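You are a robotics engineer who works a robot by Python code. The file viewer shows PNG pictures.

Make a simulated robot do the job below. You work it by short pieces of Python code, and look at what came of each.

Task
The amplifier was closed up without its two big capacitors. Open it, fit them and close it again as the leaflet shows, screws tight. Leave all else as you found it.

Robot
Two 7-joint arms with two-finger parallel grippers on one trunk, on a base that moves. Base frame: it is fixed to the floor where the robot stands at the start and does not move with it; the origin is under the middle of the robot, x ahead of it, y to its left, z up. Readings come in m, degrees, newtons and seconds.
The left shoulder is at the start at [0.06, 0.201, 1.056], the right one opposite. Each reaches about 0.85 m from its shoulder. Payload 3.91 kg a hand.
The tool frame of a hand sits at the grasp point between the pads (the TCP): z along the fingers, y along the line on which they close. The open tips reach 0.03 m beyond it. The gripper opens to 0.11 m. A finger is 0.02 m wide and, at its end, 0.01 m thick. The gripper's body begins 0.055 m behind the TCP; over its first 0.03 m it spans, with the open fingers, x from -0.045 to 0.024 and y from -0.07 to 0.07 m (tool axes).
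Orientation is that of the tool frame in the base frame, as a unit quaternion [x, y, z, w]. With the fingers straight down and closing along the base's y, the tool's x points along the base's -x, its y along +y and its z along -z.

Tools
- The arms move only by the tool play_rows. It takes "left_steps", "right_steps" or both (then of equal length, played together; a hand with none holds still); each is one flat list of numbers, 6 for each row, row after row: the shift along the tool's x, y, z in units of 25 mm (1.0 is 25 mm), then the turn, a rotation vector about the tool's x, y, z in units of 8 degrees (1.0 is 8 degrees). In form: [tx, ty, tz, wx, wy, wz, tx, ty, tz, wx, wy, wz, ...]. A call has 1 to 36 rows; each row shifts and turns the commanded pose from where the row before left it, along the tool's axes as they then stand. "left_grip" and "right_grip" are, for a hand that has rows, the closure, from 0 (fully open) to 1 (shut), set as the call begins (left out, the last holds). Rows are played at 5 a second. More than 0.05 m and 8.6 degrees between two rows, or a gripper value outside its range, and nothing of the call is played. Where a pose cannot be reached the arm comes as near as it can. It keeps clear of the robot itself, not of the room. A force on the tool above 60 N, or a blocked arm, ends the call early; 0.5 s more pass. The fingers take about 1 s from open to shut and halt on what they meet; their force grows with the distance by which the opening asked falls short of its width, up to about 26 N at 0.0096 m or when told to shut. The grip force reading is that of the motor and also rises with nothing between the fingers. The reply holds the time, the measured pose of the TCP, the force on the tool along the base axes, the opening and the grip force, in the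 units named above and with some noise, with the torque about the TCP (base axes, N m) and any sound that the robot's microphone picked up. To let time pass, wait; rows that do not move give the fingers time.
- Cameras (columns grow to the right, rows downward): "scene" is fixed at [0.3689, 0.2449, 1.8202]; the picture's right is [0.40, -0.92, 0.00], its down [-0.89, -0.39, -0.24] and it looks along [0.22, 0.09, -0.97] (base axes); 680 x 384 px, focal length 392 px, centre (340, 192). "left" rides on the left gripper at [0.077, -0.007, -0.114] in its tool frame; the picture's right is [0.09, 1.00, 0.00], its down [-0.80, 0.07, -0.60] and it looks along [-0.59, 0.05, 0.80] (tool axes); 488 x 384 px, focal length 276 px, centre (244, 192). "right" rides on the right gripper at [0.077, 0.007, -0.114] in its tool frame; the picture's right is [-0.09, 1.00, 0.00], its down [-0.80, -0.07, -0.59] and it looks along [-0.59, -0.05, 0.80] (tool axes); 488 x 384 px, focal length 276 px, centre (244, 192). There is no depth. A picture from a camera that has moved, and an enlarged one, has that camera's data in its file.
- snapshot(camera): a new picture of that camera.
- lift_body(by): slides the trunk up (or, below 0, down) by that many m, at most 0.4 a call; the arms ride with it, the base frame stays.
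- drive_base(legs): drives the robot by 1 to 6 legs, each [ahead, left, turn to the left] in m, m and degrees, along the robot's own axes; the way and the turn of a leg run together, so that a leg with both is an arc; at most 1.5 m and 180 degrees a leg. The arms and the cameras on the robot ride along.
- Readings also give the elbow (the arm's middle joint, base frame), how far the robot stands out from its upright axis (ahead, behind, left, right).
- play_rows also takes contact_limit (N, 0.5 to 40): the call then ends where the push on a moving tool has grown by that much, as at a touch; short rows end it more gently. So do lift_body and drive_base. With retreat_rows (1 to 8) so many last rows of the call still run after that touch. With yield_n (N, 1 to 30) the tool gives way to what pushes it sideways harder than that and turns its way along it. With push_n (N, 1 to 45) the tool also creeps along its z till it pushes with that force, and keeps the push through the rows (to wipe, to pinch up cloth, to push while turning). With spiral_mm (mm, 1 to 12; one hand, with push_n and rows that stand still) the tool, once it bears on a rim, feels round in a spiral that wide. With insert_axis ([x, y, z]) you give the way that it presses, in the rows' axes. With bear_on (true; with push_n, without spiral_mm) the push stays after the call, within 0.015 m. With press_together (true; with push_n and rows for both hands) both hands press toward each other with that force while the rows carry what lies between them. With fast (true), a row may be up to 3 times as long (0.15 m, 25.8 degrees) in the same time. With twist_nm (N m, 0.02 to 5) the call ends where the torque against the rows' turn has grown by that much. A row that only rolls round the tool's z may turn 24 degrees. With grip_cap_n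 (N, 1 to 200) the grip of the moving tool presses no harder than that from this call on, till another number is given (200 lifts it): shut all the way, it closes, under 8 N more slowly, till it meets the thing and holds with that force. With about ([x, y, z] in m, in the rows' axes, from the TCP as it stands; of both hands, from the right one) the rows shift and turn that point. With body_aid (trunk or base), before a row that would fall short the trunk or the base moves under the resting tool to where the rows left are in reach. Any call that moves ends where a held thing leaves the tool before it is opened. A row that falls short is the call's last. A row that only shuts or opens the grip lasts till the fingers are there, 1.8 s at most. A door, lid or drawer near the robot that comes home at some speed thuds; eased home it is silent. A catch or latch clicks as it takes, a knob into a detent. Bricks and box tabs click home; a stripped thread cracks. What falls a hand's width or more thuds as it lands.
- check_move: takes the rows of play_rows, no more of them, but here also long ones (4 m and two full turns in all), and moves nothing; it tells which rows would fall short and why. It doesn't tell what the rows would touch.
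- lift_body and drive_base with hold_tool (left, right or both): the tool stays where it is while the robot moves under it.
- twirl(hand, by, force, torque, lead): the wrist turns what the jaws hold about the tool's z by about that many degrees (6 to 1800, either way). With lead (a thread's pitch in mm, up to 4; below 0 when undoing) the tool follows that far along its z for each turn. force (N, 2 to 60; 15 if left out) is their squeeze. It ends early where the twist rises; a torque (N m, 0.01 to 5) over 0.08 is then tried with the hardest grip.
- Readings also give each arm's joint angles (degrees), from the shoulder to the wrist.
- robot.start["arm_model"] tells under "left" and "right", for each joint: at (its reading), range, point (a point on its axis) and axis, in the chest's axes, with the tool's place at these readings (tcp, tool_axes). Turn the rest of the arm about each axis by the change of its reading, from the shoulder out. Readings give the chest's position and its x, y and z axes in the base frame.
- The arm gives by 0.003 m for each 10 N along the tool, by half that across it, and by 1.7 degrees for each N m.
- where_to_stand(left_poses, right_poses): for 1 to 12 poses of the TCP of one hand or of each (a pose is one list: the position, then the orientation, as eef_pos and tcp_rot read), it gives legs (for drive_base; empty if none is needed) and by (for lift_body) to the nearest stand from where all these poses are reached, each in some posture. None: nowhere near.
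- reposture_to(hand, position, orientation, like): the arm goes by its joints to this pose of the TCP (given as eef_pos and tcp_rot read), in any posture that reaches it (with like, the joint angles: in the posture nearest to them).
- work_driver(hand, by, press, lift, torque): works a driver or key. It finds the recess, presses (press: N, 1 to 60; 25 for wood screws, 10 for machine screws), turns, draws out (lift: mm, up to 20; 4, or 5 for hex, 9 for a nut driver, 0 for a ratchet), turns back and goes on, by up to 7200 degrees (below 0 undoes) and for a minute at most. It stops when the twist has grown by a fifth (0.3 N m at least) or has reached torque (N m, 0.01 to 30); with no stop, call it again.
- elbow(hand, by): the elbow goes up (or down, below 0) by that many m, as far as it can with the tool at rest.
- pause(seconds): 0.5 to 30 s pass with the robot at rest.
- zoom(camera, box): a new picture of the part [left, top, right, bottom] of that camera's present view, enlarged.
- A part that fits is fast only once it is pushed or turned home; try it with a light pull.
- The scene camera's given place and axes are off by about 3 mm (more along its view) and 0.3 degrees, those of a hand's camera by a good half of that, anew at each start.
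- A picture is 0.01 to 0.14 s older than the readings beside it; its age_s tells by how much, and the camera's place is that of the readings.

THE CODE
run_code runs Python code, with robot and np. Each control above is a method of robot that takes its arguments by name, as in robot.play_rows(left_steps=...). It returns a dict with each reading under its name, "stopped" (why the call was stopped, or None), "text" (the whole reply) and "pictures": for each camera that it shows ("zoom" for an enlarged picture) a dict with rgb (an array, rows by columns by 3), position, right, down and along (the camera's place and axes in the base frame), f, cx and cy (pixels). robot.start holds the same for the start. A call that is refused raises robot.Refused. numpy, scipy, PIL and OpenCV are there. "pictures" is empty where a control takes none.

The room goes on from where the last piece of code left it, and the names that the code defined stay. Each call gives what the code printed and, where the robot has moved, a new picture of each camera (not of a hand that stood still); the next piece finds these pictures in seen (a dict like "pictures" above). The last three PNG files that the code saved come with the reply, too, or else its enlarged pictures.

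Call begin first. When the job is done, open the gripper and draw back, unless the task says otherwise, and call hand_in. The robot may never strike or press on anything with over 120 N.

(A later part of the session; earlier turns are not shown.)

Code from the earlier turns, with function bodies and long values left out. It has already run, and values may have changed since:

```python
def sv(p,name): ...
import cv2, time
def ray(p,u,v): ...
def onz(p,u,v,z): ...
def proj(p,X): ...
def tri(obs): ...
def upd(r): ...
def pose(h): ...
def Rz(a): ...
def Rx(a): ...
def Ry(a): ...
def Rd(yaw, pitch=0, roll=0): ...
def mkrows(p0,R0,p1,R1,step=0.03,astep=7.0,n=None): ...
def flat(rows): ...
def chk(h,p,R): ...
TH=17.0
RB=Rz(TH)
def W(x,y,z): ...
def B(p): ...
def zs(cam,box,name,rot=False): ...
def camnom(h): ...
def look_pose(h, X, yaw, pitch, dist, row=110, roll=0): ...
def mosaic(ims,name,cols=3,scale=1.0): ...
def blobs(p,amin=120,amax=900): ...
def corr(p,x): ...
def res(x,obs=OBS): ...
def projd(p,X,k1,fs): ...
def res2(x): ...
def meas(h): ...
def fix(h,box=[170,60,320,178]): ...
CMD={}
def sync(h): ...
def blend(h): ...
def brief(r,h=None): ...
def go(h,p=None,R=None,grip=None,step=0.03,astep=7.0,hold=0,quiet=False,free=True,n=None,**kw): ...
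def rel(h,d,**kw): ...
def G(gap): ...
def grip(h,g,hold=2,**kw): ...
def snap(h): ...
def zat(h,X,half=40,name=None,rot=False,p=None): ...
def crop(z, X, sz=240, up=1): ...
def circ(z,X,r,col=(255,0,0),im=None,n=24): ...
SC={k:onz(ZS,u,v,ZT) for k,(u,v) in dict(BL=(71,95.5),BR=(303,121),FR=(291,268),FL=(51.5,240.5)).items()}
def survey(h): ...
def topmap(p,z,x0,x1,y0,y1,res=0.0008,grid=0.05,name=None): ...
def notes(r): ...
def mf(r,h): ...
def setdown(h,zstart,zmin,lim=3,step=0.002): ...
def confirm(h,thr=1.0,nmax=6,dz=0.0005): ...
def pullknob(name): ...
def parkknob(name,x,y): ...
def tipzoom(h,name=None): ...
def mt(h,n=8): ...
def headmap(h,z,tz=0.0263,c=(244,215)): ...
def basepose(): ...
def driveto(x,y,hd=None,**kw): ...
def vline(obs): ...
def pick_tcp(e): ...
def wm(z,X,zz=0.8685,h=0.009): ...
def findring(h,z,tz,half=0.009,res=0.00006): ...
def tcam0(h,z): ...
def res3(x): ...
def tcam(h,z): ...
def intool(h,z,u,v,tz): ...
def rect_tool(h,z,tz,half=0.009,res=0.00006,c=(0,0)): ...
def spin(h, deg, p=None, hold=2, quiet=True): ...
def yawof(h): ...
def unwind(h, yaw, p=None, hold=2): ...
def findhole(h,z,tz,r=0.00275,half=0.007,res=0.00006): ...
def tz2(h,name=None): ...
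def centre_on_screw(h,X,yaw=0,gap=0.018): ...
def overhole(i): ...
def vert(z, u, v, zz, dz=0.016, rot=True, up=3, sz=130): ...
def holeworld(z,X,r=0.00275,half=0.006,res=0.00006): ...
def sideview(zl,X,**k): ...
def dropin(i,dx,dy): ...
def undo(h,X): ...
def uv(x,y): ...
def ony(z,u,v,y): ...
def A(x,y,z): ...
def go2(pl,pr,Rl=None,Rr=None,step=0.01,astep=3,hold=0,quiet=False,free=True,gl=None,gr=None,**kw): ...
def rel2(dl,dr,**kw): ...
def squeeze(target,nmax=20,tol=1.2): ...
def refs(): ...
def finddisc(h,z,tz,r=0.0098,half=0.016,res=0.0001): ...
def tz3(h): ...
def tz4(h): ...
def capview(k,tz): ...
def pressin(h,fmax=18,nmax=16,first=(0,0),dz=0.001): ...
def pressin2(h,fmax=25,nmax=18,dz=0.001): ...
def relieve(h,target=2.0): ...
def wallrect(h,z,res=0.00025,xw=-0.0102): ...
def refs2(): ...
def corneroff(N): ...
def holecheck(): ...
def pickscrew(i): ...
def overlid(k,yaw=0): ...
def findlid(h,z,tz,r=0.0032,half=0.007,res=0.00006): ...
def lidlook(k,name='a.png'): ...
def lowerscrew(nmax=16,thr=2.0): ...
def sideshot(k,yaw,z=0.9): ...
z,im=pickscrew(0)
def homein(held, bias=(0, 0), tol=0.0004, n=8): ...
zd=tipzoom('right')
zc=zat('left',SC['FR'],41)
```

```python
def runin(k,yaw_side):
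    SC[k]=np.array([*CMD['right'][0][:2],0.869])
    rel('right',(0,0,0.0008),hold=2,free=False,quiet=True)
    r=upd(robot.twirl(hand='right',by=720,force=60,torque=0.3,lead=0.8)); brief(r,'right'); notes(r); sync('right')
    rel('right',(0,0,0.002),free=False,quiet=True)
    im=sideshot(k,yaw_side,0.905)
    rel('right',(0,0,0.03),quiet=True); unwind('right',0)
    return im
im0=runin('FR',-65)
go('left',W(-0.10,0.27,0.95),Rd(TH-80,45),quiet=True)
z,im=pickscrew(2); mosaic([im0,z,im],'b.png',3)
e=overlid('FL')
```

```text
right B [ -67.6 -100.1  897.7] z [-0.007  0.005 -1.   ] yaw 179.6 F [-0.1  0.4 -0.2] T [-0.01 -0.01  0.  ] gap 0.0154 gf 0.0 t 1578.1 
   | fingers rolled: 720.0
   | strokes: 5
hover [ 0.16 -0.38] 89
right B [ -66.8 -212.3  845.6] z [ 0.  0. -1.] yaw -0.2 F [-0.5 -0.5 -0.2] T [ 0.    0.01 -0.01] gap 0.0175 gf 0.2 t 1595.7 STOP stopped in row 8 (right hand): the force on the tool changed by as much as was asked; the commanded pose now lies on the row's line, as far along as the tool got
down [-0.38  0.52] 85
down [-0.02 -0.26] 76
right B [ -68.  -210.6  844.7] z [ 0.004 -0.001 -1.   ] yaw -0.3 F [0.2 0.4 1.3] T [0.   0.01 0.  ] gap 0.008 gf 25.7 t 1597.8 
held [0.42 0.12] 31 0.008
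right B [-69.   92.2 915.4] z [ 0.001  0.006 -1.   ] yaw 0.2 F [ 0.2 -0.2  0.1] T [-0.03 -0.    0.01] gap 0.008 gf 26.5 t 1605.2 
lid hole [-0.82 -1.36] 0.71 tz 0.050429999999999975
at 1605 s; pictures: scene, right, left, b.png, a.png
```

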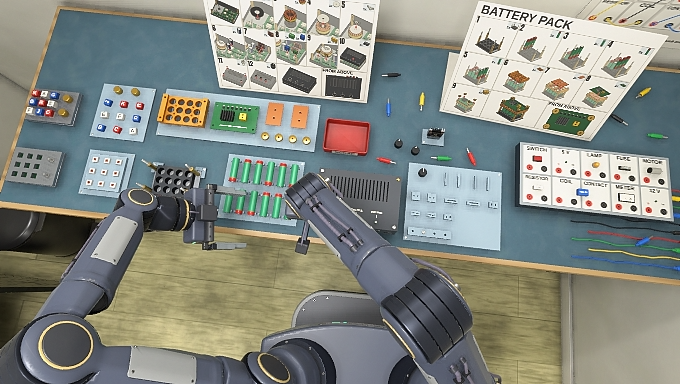

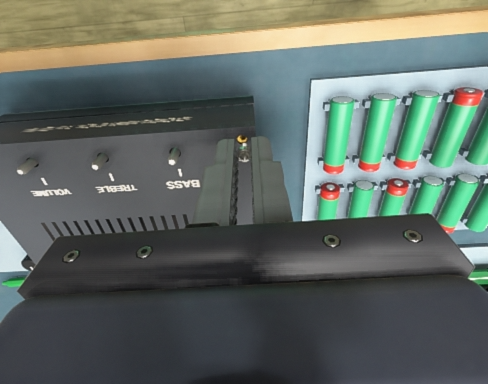

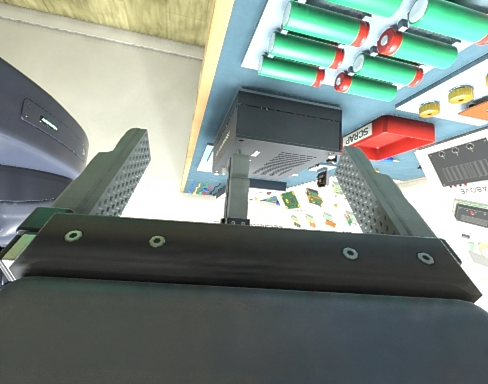

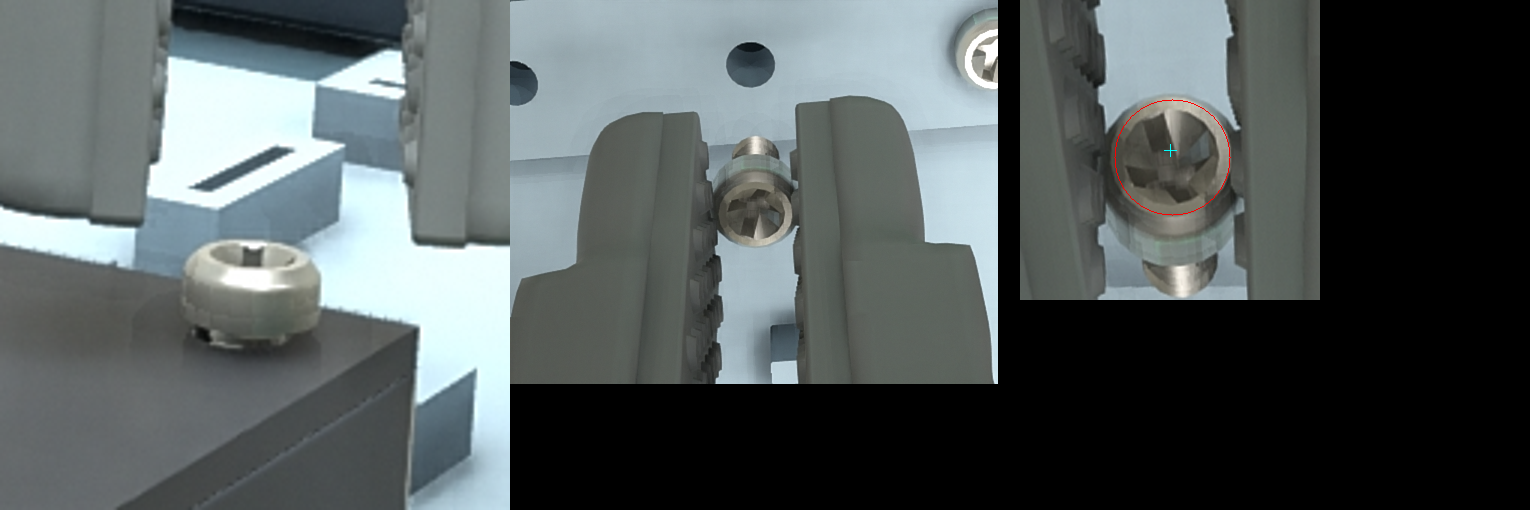

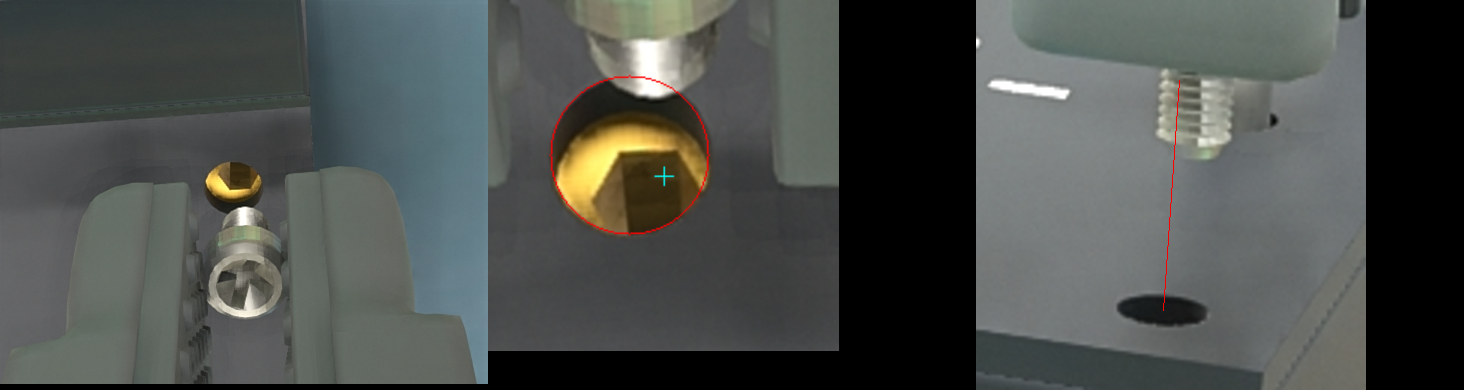

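```python
rel('right',(0.0008,-0.0008,-0.006),step=0.003,hold=3,free=False,quiet=True)
homein((0.00042,0.00012),(-0.0003,0.0004),tol=0.0005,n=5)
e=lidlook('FL','b.png')
lowerscrew()
zd=tipzoom('right'); zc=zat('left',SC['FL'],41)
mosaic([np.rot90(zc['rgb'],2),zd],'a.png',2)
```

```text
err [0.7 0.9] 0.69
err [-0.38  0.12] 0.72
lid hole [ 0.5  -0.16] 0.71 tz 0.04373000000000005
[-67.2  91.1 907.1] [-67.6  90.7 907.6] [ 0.2  0.2 -0.2]
[-67.2  91.1 905.1] [-68.1  89.3 903.8] [ 0.2 -0.   0. ]
[-67.2  91.1 904.1] [-68.3  90.2 903.2] [-0.  0. -0.]
[-67.2  91.1 903.1] [-67.7  90.1 902.8] [-0.3  0.1 -0. ]
[-67.2  91.1 902.1] [-68.2  90.2 901.4] [-0.1 -0.3 -0.3]
[-67.2  91.1 901.1] [-67.5  90.3 900.4] [ 0.1  0.2 -0. ]
[-67.2  91.1 900.1] [-68.2  90.3 900.2] [-0.1  0.3 -0.1]
[-67.2  91.1 899.1] [-67.5  90.8 899.1] [-0.1  0.2  0. ]
[-67.2  91.1 898.1] [-66.7  90.9 897.5] [-0.8  0.9 -0.8]
[-67.2  91.1 897.1] [-66.8  91.1 897.5] [-0.   0.7  2. ]
at 1616 s; pictures: scene, right, b.png, a.png
```

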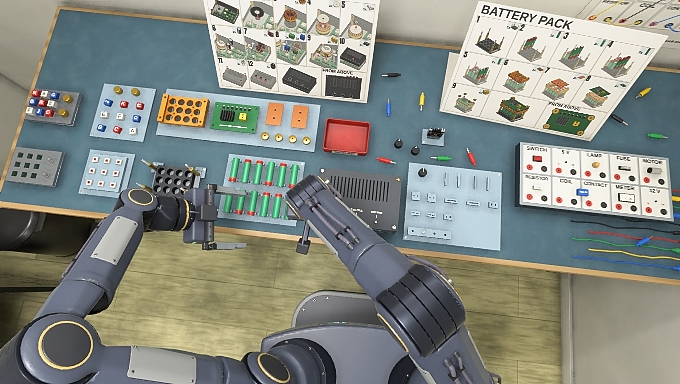

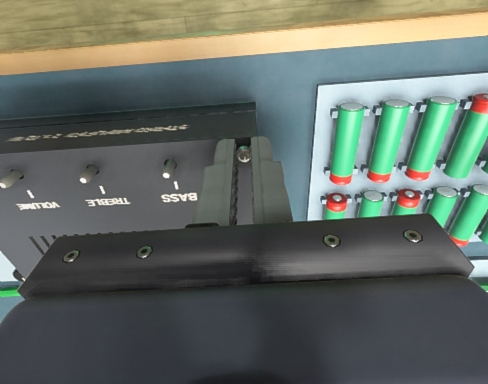

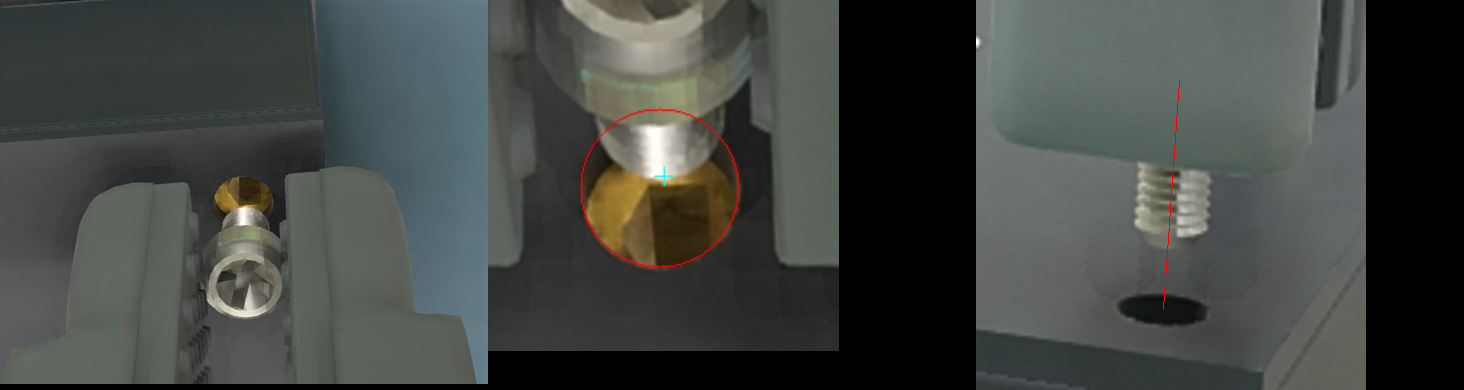

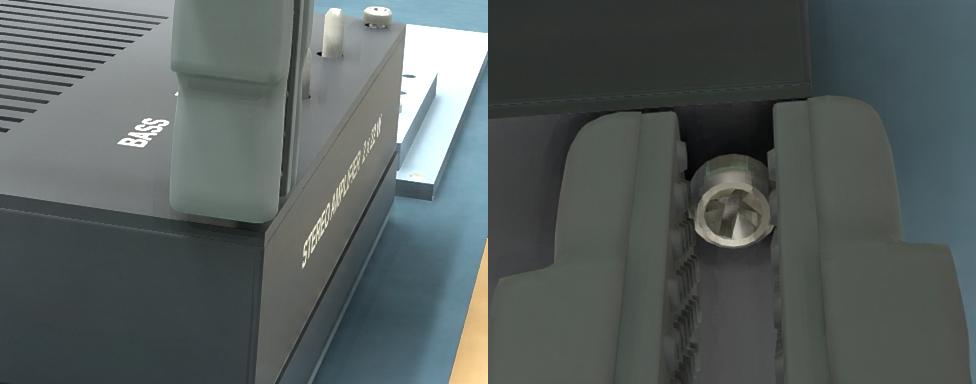

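```python
im0=runin('FL',-80)
z,im=pickscrew(1); mosaic([im0,z,im],'b.png',3)
go('left',W(-0.04,0.12,0.94),Rd(TH-68,47),quiet=True)
e=overlid('BR')
```

```text
right B [-66.7  91.1 897.5] z [-0.007 -0.007 -1.   ] yaw -0.8 F [ 0.2 -0.7 -0.3] T [-0.08 -0.02  0.01] gap 0.0154 gf 0.0 t 1665.1 
   | fingers rolled: 720.0
   | strokes: 6
hover [1.3  0.52] 90
right B [ -66.6 -182.1  846.3] z [ 0.001 -0.004 -1.   ] yaw 0.1 F [0.7 0.1 1.5] T [ 0.04  0.02 -0.02] gap 0.0175 gf 0.5 t 1680.6 STOP stopped in row 8 (right hand): the force on the tool changed by as much as was asked; the commanded pose now lies on the row's line, as far along as the tool got
down [-0.86 -1.1 ] 75
down [ 0.22 -0.44] 75
right B [ -65.9 -182.2  846.5] z [-0.001 -0.006 -1.   ] yaw 0.1 F [ 0.6  0.1 -1. ] T [0.02 0.   0.04] gap 0.0078 gf 25.9 t 1682.7 
held [0.12 0.12] 24 0.0078
right B [  51.6 -100.1  914.5] z [ 0.007  0.003 -1.   ] yaw 0.2 F [0.3 0.2 0.2] T [ 0.03 -0.02 -0.01] gap 0.0078 gf 26.1 t 1690.2 
lid hole [-1.54 -2.38] 0.72 tz 0.049912500000000026
at 1690 s; pictures: scene, right, left, b.png, a.png
```

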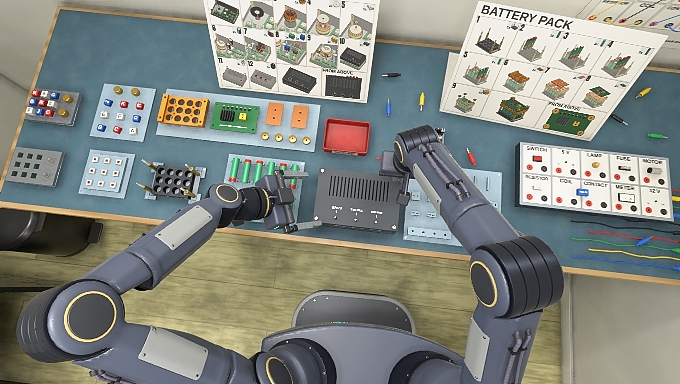

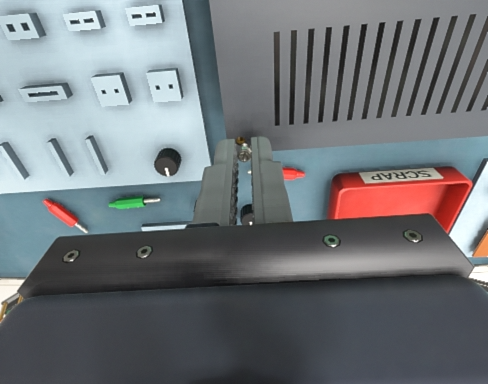

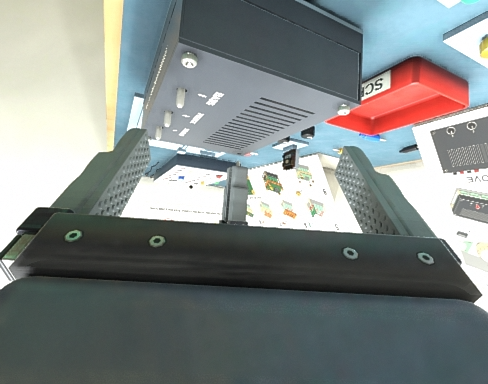

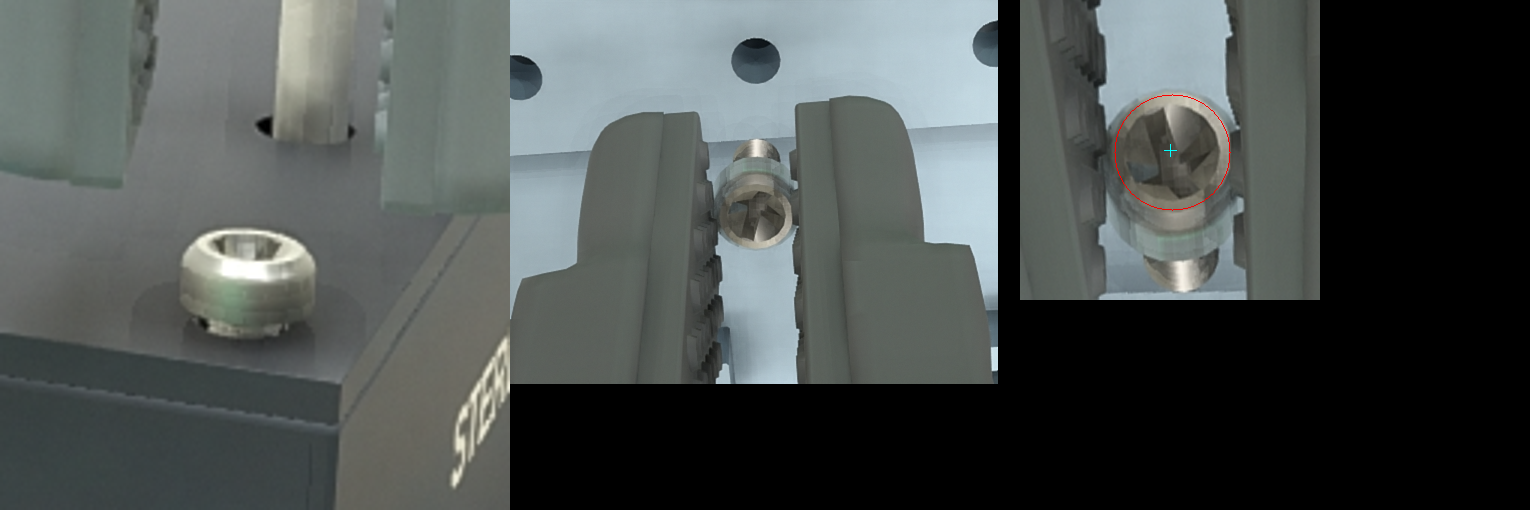

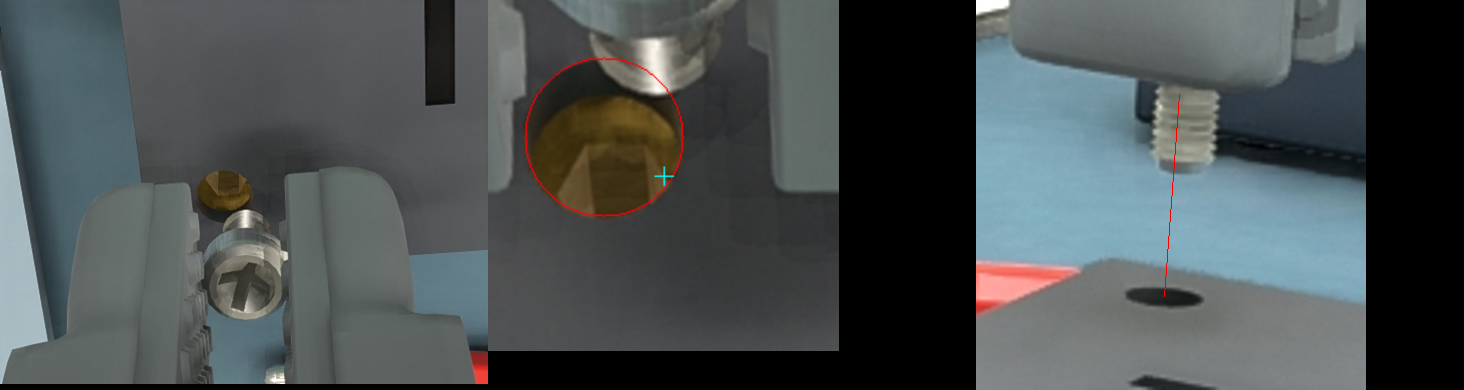

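```python
rel('right',(0.001,-0.0018,-0.006),step=0.003,hold=3,free=False,quiet=True)
homein((0.00012,0.00012),(-0.0004,0.0003),tol=0.0005,n=5)
e=lidlook('BR','b.png')
lowerscrew()
zd=tipzoom('right'); zc=zat('left',SC['BR'],41)
mosaic([np.rot90(zc['rgb'],2),zd],'a.png',2)
```

```text
err [-0.06  0.62] 0.7
err [-0.42 -0.16] 0.7
lid hole [ 0.14 -0.34] 0.7 tz 0.04426249999999998
[  52.6 -102.7  906.9] [  51.5 -103.3  909. ] [-0.3  0.1 -0.4]
[  52.6 -102.7  904.9] [  52.1 -102.8  906.4] [ 0.3  0.3 -0.1]
[  52.6 -102.7  902.9] [  50.9 -103.4  903.5] [-0.3 -0.2 -0.1]
[  52.6 -102.7  901.9] [  50.7 -103.3  904.1] [1.3 0.2 0.9]
[  52.6 -102.7  900.9] [  50.4 -101.5  902.5] [0.4 0.3 0.1]
[  52.6 -102.7  899.9] [  49.8 -102.1  900.1] [-0.  -0.1  0. ]
[  52.6 -102.7  898.9] [  50.8 -101.7  900.1] [ 0.   0.2 -0.2]
[  52.6 -102.7  897.9] [  52.  -103.4  898.6] [ 0.4 -0.   0. ]
[  52.6 -102.7  896.9] [  51.3 -102.5  897.9] [-0.2  0.9  0.1]
[  52.6 -102.7  895.9] [  51.3 -102.5  897.9] [-0.5  0.7  3.9]
at 1701 s; pictures: scene, right, b.png, a.png
```

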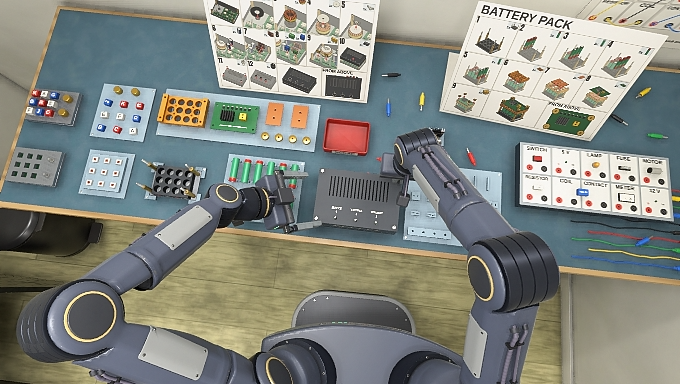

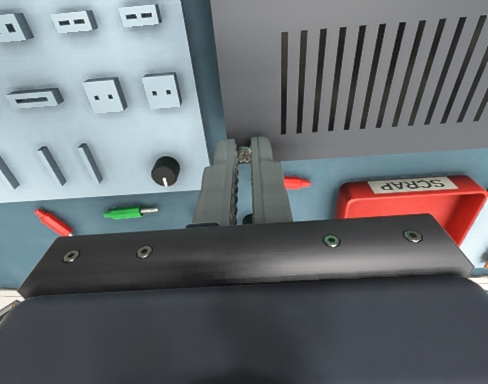

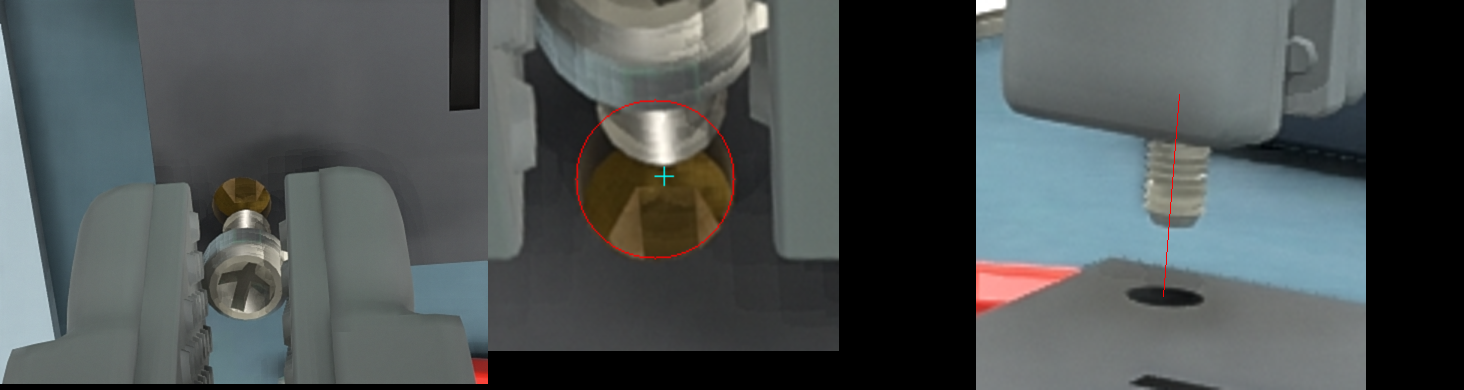

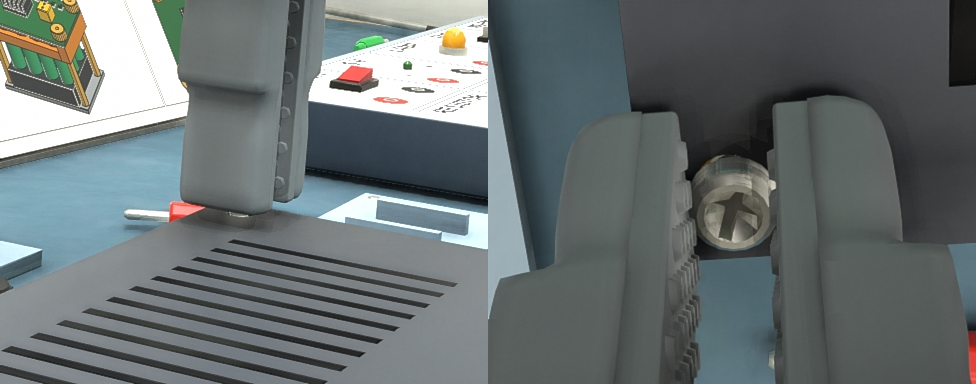

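```python
im0=runin('BR',-68)
def regrip(k,up=0.0012,yaw=0):
    X=SC[k]
    go('right',[X[0],X[1],0.915],Rd(TH+yaw),grip=G(0.018),hold=2,quiet=True)
    go('right',[X[0],X[1],0.901],step=0.005,hold=2,quiet=True)
    r=setdown('right',0.899,0.890,step=0.001)
    for i in range(4):
        z=tipzoom('right'); e,sco,im2=findring('right',z,0.0263-up); e=e-0.0002; print('down',e*1000,round(float(sco)))
        if np.linalg.norm(e)<0.0006 or np.linalg.norm(e)>0.004: break
        t,R=CMD['right'][:2]; go('right',t+R@np.array([e[0],e[1],0])*0.7,hold=2,free=False,quiet=True)
    SC[k]=np.array([*CMD['right'][0][:2],0.869])
    return im2
im1=regrip('BR',0.0015)
r=upd(robot.twirl(hand='right',by=900,force=60,torque=0.3,lead=0.1)); brief(r,'right'); notes(r); sync('right')
rel('right',(0,0,0.002),free=False,quiet=True)
im2=sideshot('BR',-68,0.903)
mosaic([im0,im1,im2],'a.png',3)
```

```text
right B [  52.4 -101.8  897.7] z [ 0.001 -0.008 -1.   ] yaw -1.3 F [-0.8  0.6  0. ] T [-0.02  0.01 -0.01] gap 0.0157 gf 0.0 t 1750.2 
   | fingers rolled: 720.0
   | strokes: 6
right B [  53.5 -103.7  895.6] z [ 0.004 -0.003 -1.   ] yaw -0.1 F [-0.1  0.6  0. ] T [-0.02 -0.01 -0.02] gap 0.0178 gf 0.0 t 1761.2 STOP stopped in row 8 (right hand): the force on the tool changed by as much as was asked; the commanded pose now lies on the row's line, as far along as the tool got
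down [0.7 1.3] 48
down [0.82 0.64] 53
down [ 0.88 -0.08] 53
down [-0.68  0.64] 68
right B [  52.1 -102.7  896.2] z [ 0.018 -0.003 -1.   ] yaw -0.3 F [0.1 0.8 0.9] T [0.01 0.04 0.02] gap 0.0153 gf 0.0 t 1822.9 
   | fingers rolled: 900.0
   | strokes: 7
at 1826 s; pictures: scene, right, a.png
```

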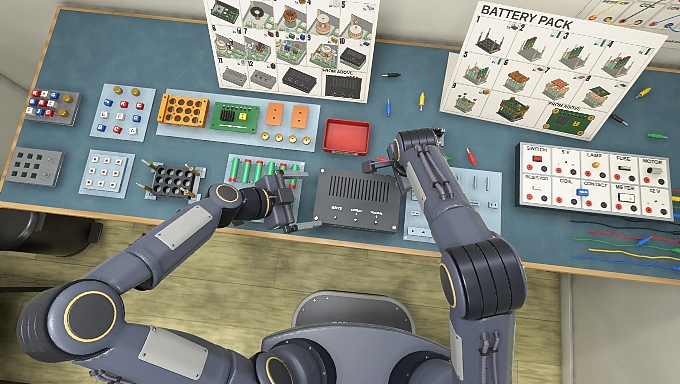

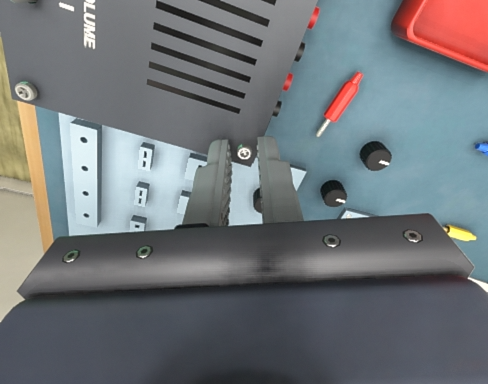

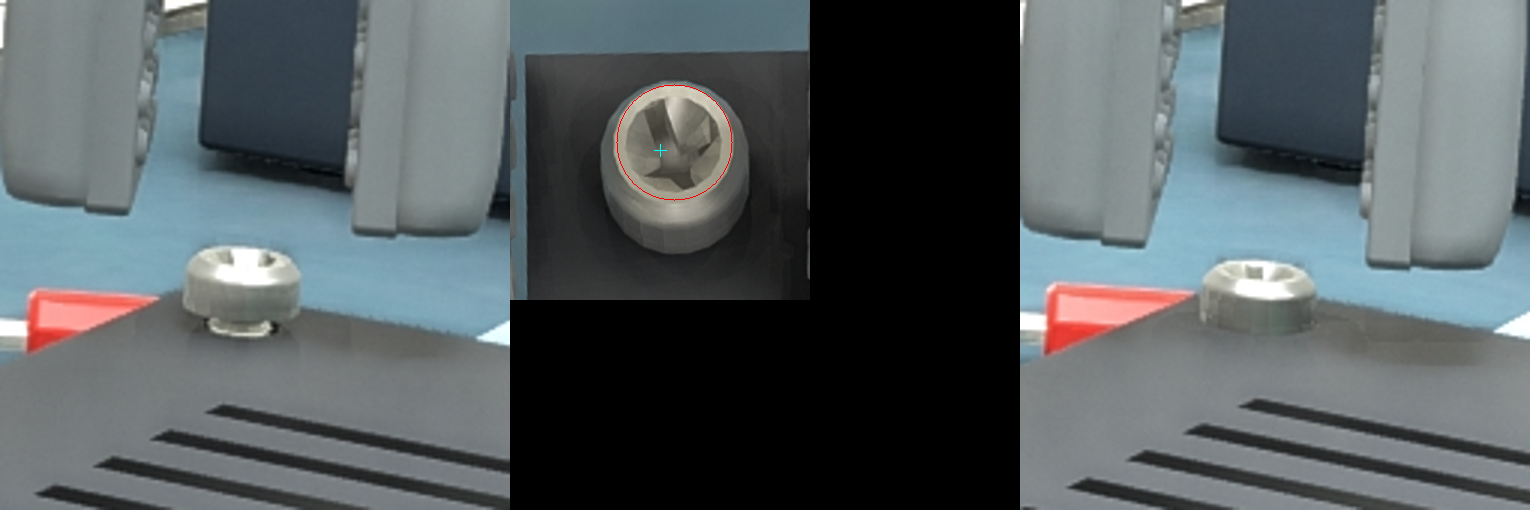

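```python
unwind('right',0)
a0=regrip('BR',0.0)
r=upd(robot.twirl(hand='right',by=135,force=60,torque=0.3,lead=0.0)); brief(r,'right'); notes(r); sync('right')
rel('right',(0,0,0.002),free=False,quiet=True); unwind('right',0)
a1=regrip('BR',0.0)
grip('right',1,hold=3)
for tw in (0.04,0.07,0.1,0.15):
    r=upd(robot.play_rows(right_steps=flat([[0,0,0,0,0,1.5]]*3),twist_nm=tw)); print(tw); brief(r,'right'); notes(r); sync('right')
    if not r['stopped']: break
grip('right',G(0.018),hold=3,quiet=True)
rel('right',(0,0,0.002),free=False,quiet=True); unwind('right',0)
a2=regrip('BR',0.0)
mosaic([a0,a1,a2],'a.png',3,1.4)
```

```text
right B [  50.9 -101.4  895.5] z [-0.003  0.005 -1.   ] yaw 0.1 F [-0.1 -0.5 -0.3] T [-0.01  0.01 -0.01] gap 0.0182 gf 0.0 t 1832.9 STOP stopped in row 6 (right hand): the force on the tool changed by as much as was asked; the commanded pose now lies on the row's line, as far along as the tool got
down [-0.62 -1.28] 52
down [-0.68 -1.22] 61
down [-0.56 -0.08] 56
right B [  52.4 -102.7  896.2] z [-0.005  0.005 -1.   ] yaw -135.3 F [-0.6 -0.3 -0.2] T [ 0.    0.01 -0.02] gap 0.0149 gf 0.0 t 1841.1 
   | fingers rolled: 135.0
   | strokes: 2
right B [  52.3 -103.4  896.8] z [ 0.003 -0.005 -1.   ] yaw 0.1 F [-0.5  0.1  0.9] T [ 0.02 -0.05 -0.04] gap 0.0181 gf 0.1 t 1851.2 STOP stopped in row 7 (right hand): the force on the tool changed by as much as was asked; the commanded pose now lies on the row's line, as far along as the tool got
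down [0.34 0.82] 54
down [ 0.1  -0.38] 52
right B [  51.4 -102.3  895.1] z [ 0.001  0.006 -1.   ] yaw 0.1 F [-0.  -0.1  0.6] T [-0.05  0.03  0.01] gap 0.0075 gf 25.4 t 1853.2 
0.04
right B [  51.1 -102.2  895.1] z [-0.003  0.003 -1.   ] yaw -12.6 F [-0.4  0.7  0.1] T [ 0.01 -0.01 -0.01] gap 0.0076 gf 25.8 t 1854.2 STOP stopped in row 3 (right hand): the torque grew by the amount asked; the commanded pose is now the measured one
0.07
right B [  51.6 -102.4  895.3] z [-0.006  0.01  -1.   ] yaw -44.2 F [0.6 1.4 0.1] T [-0.01 -0.05 -0.02] gap 0.0075 gf 25.3 t 1855.6 STOP stopped in row 3 (right hand): the torque grew by the amount asked; the commanded pose is now the measured one
0.1
right B [  52.3 -101.7  895.4] z [-0.005  0.006 -1.   ] yaw -80.3 F [-0.2 -1.6  1.9] T [-0.   -0.01  0.  ] gap 0.0074 gf 25.5 t 1857.1 
right B [  52.4 -103.6  895.6] z [ 0.003  0.006 -1.   ] yaw 0.0 F [ 0.4 -0.2 -0.5] T [0.01 0.02 0.01] gap 0.0186 gf 0.1 t 1865.9 STOP stopped in row 6 (right hand): the force on the tool changed by as much as was asked; the commanded pose now lies on the row's line, as far along as the tool got
down [0.64 0.22] 52
down [0.82 0.22] 51
down [-0.26 -0.32] 56
at 1867 s; pictures: scene, right, a.png
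```

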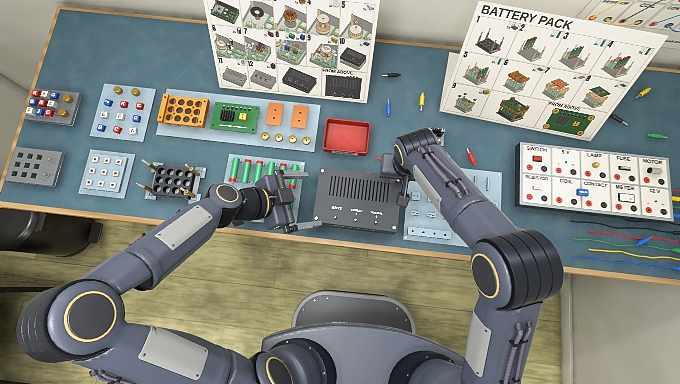

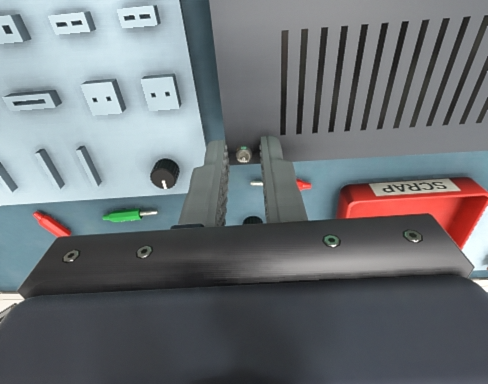

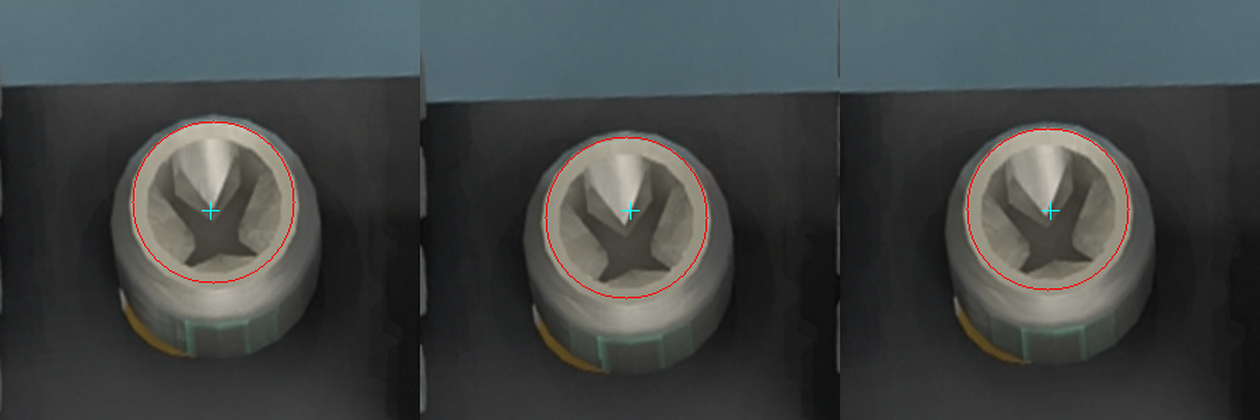

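```python
def tighten(k,side_yaw):
    a=regrip(k,0.0015)
    r=upd(robot.twirl(hand='right',by=900,force=60,torque=0.3,lead=0.1)); brief(r,'right'); notes(r); sync('right')
    rel('right',(0,0,0.002),free=False,quiet=True); unwind('right',0)
    a0=regrip(k,0.0)
    r=upd(robot.twirl(hand='right',by=135,force=60,torque=0.3,lead=0.0)); brief(r,'right'); notes(r); sync('right')
    rel('right',(0,0,0.002),free=False,quiet=True)
    im2=sideshot(k,side_yaw,0.903)
    unwind('right',0,[*SC[k][:2],0.898])
    a1=findring('right',tipzoom('right'),0.0263+0.0027)[2]
    rel('right',(0,0,0.035),quiet=True)
    return [cv2.resize(a0,None,fx=1.4,fy=1.4),cv2.resize(a1,None,fx=1.4,fy=1.4),im2]
rel('right',(0,0,0.04),step=0.01,quiet=True)
go('left',W(-0.10,0.27,0.95),Rd(TH-80,45),quiet=True)
go('right',[*SC['FL'][:2],0.935],Rd(TH),quiet=True)
mosaic(tighten('FL',-80),'a.png',3)
```

```text
right B [-67.5  90.3 895.2] z [ 0.  0. -1.] yaw 0.0 F [-0.3  1.2  0.2] T [-0.04 -0.02 -0.04] gap 0.0186 gf 0.0 t 1876.6 STOP stopped in row 6 (right hand): the force on the tool changed by as much as was asked; the commanded pose now lies on the row's line, as far along as the tool got
down [1.06 0.28] 105
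down [1.12 0.22] 107
down [ 0.1  -0.56] 118
right B [-68.5  91.  897.3] z [ 0.002 -0.01  -1.   ] yaw -0.3 F [0.3 0.6 0.1] T [-0.    0.03 -0.01] gap 0.0154 gf 0.0 t 1937.7 
   | fingers rolled: 900.0
   | strokes: 7
right B [-68.6  90.5 894.9] z [-0.001 -0.004 -1.   ] yaw -0.4 F [-0.5 -0.6 -0.4] T [ 0.01 -0.    0.  ] gap 0.0186 gf 0.0 t 1943.0 STOP stopped in row 6 (right hand): the force on the tool changed by as much as was asked; the commanded pose now lies on the row's line, as far along as the tool got
down [-0.56 -0.56] 114
down [-0.44 -0.62] 109
down [-0.5  -0.62] 118
down [0.28 0.28] 107
right B [-68.   91.  896.3] z [-0.003 -0.003 -1.   ] yaw -135.2 F [0.4 0.2 0.3] T [ 0.03 -0.01 -0.01] gap 0.0148 gf 0.0 t 1952.3 
   | fingers rolled: 135.0
   | strokes: 2
at 1959 s; pictures: scene, right, left, a.png
```

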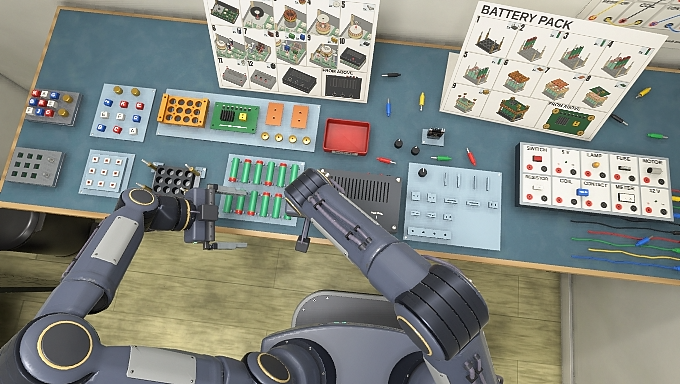

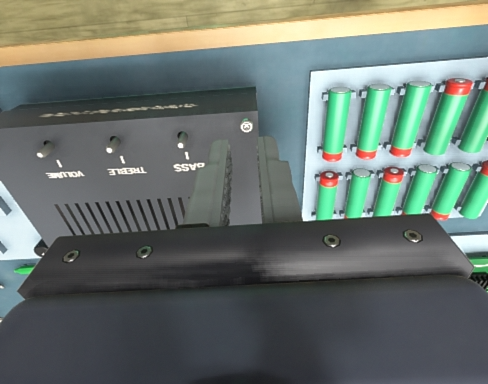

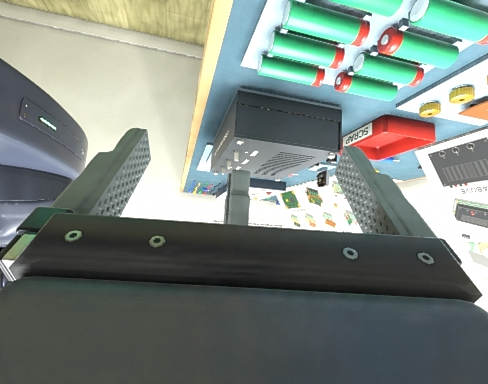

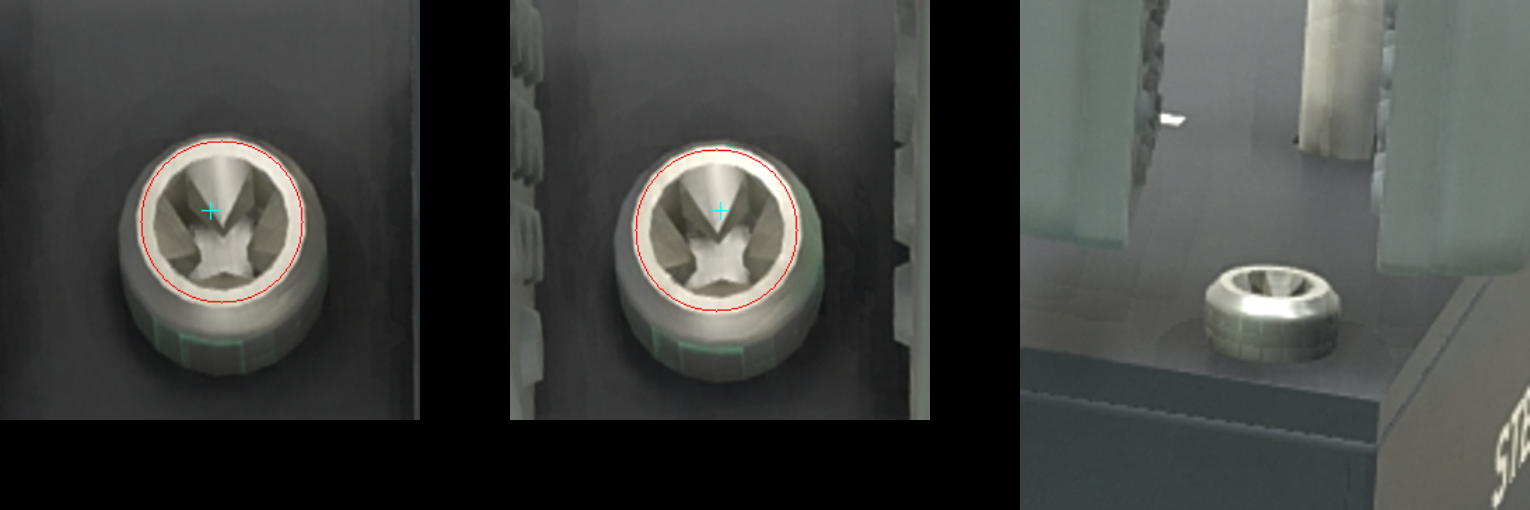

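```python
go('left',W(-0.06,0.27,0.95),Rd(TH-65,45),quiet=True)
go('right',[*SC['BL'][:2],0.935],Rd(TH),quiet=True)
mosaic(tighten('BL',-65),'a.png',3)
```

```text
right B [ 53.5  89.9 895.1] z [-0.    -0.002 -1.   ] yaw -0.1 F [-0.1  0.6  0.8] T [ 0.   -0.03  0.  ] gap 0.0179 gf 0.0 t 1965.2 STOP stopped in row 7 (right hand): the force on the tool changed by as much as was asked; the commanded pose now lies on the row's line, as far along as the tool got
down [-1.1  -1.04] 62
down [ 0.1  -1.04] 56
down [0.22 0.58] 57
down [0.28 0.52] 61
right B [ 53.4  90.8 895.8] z [-0.014 -0.002 -1.   ] yaw -1.0 F [-0.8  0.   0.3] T [ 0.02 -0.03 -0.02] gap 0.0154 gf 0.0 t 2026.8 
   | fingers rolled: 900.0
   | strokes: 7
right B [ 55.1  89.3 895.1] z [ 0.001 -0.006 -1.   ] yaw 0.0 F [-0.2  0.2  0.9] T [-0.03  0.02  0.01] gap 0.0183 gf 0.0 t 2032.3 STOP stopped in row 7 (right hand): the force on the tool changed by as much as was asked; the commanded pose now lies on the row's line, as far along as the tool got
down [0.1  0.82] 58
down [0.1  0.76] 64
down [0.1  0.76] 59
down [ 0.28 -0.14] 61
right B [ 54.3  89.7 895.8] z [ 0.001 -0.002 -1.   ] yaw -13.6 F [-0.3  0.1  0.1] T [-0.03  0.01 -0.01] gap 0.0146 gf 0.1 t 2049.8 
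   | fingers rolled: 135.0
   | strokes: 3
at 2056 s; pictures: scene, right, left, a.png
```

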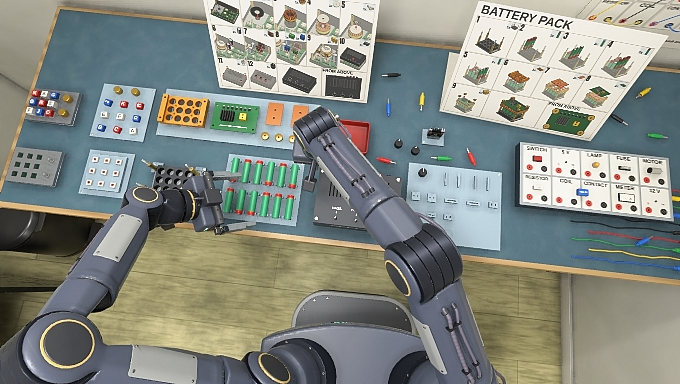

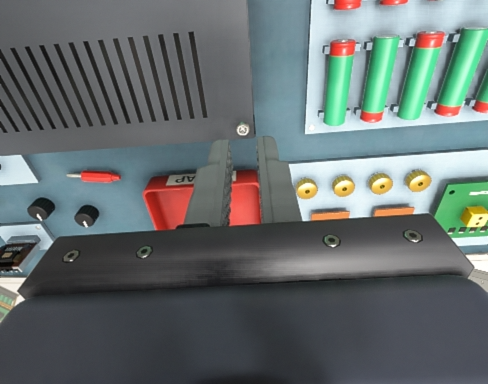

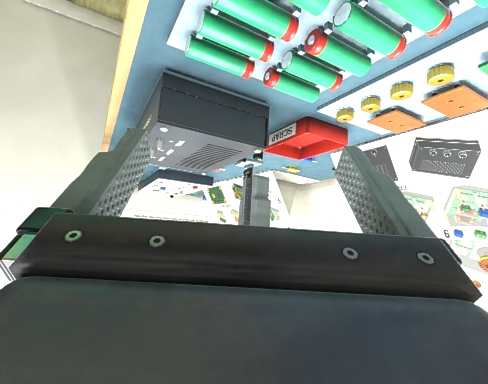

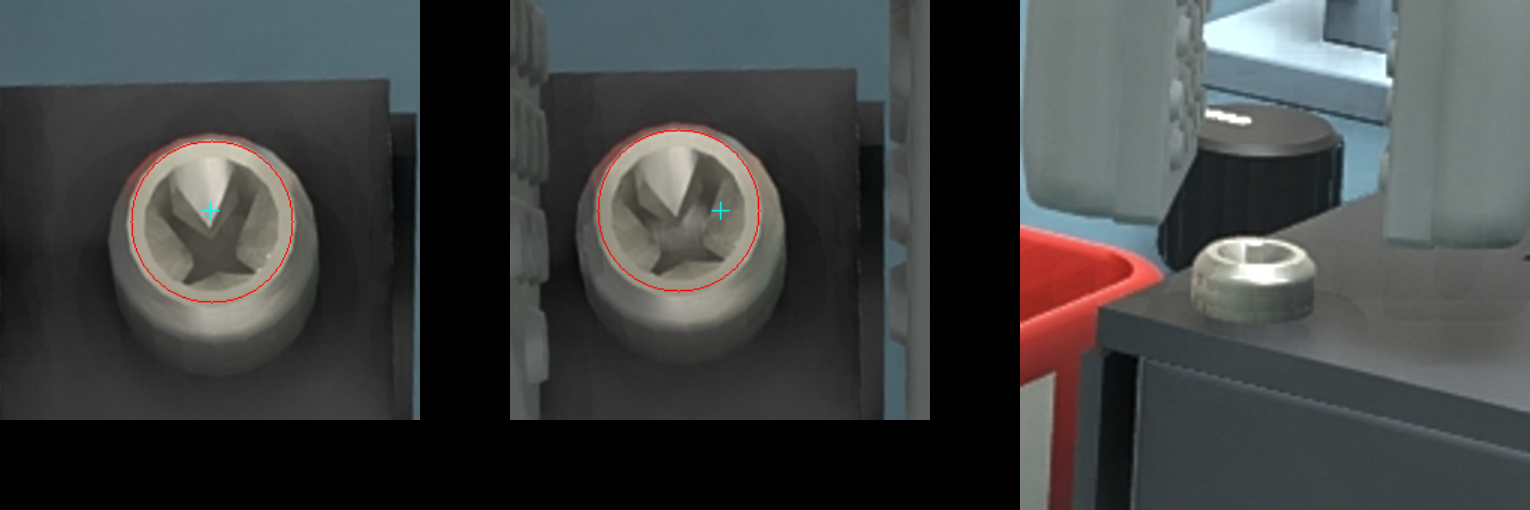

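```python
go('right',[*SC['FR'][:2],0.94],Rd(TH),quiet=True)
go('left',W(-0.14,0.06,0.94),Rd(TH-70,47),quiet=True)
mosaic(tighten('FR',-68),'a.png',3)
```

```text
right B [ -69.2 -101.8  894.5] z [ 0.     0.002 -1.   ] yaw 0.2 F [-1.3 -0.9  0.2] T [-0.01  0.    0.  ] gap 0.0186 gf 0.0 t 2064.2 STOP stopped in row 6 (right hand): the force on the tool changed by as much as was asked; the commanded pose now lies on the row's line, as far along as the tool got
down [0.58 0.7 ] 123
down [0.34 0.46] 120
right B [-69.7 -99.9 895.1] z [ 0.001  0.006 -1.   ] yaw 179.4 F [ 0.  -0.5  0.4] T [-0.01 -0.02  0.  ] gap 0.0149 gf 0.0 t 2116.4 
   | fingers rolled: 900.0
   | strokes: 6
right B [ -71.2 -101.4  894.8] z [ 0.002  0.002 -1.   ] yaw -0.1 F [-1.1 -0.3 -1. ] T [0.   0.01 0.  ] gap 0.0177 gf 0.0 t 2127.4 STOP stopped in row 8 (right hand): the force on the tool changed by as much as was asked; the commanded pose now lies on the row's line, as far along as the tool got
down [-0.5  -0.02] 130
right B [-69.9 -99.8 897.3] z [-0.003  0.003 -1.   ] yaw -135.2 F [0.8 0.6 0.2] T [0.03 0.   0.02] gap 0.0155 gf 0.0 t 2134.4 
   | fingers rolled: 135.0
   | strokes: 2
at 2141 s; pictures: scene, right, left, a.png
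```

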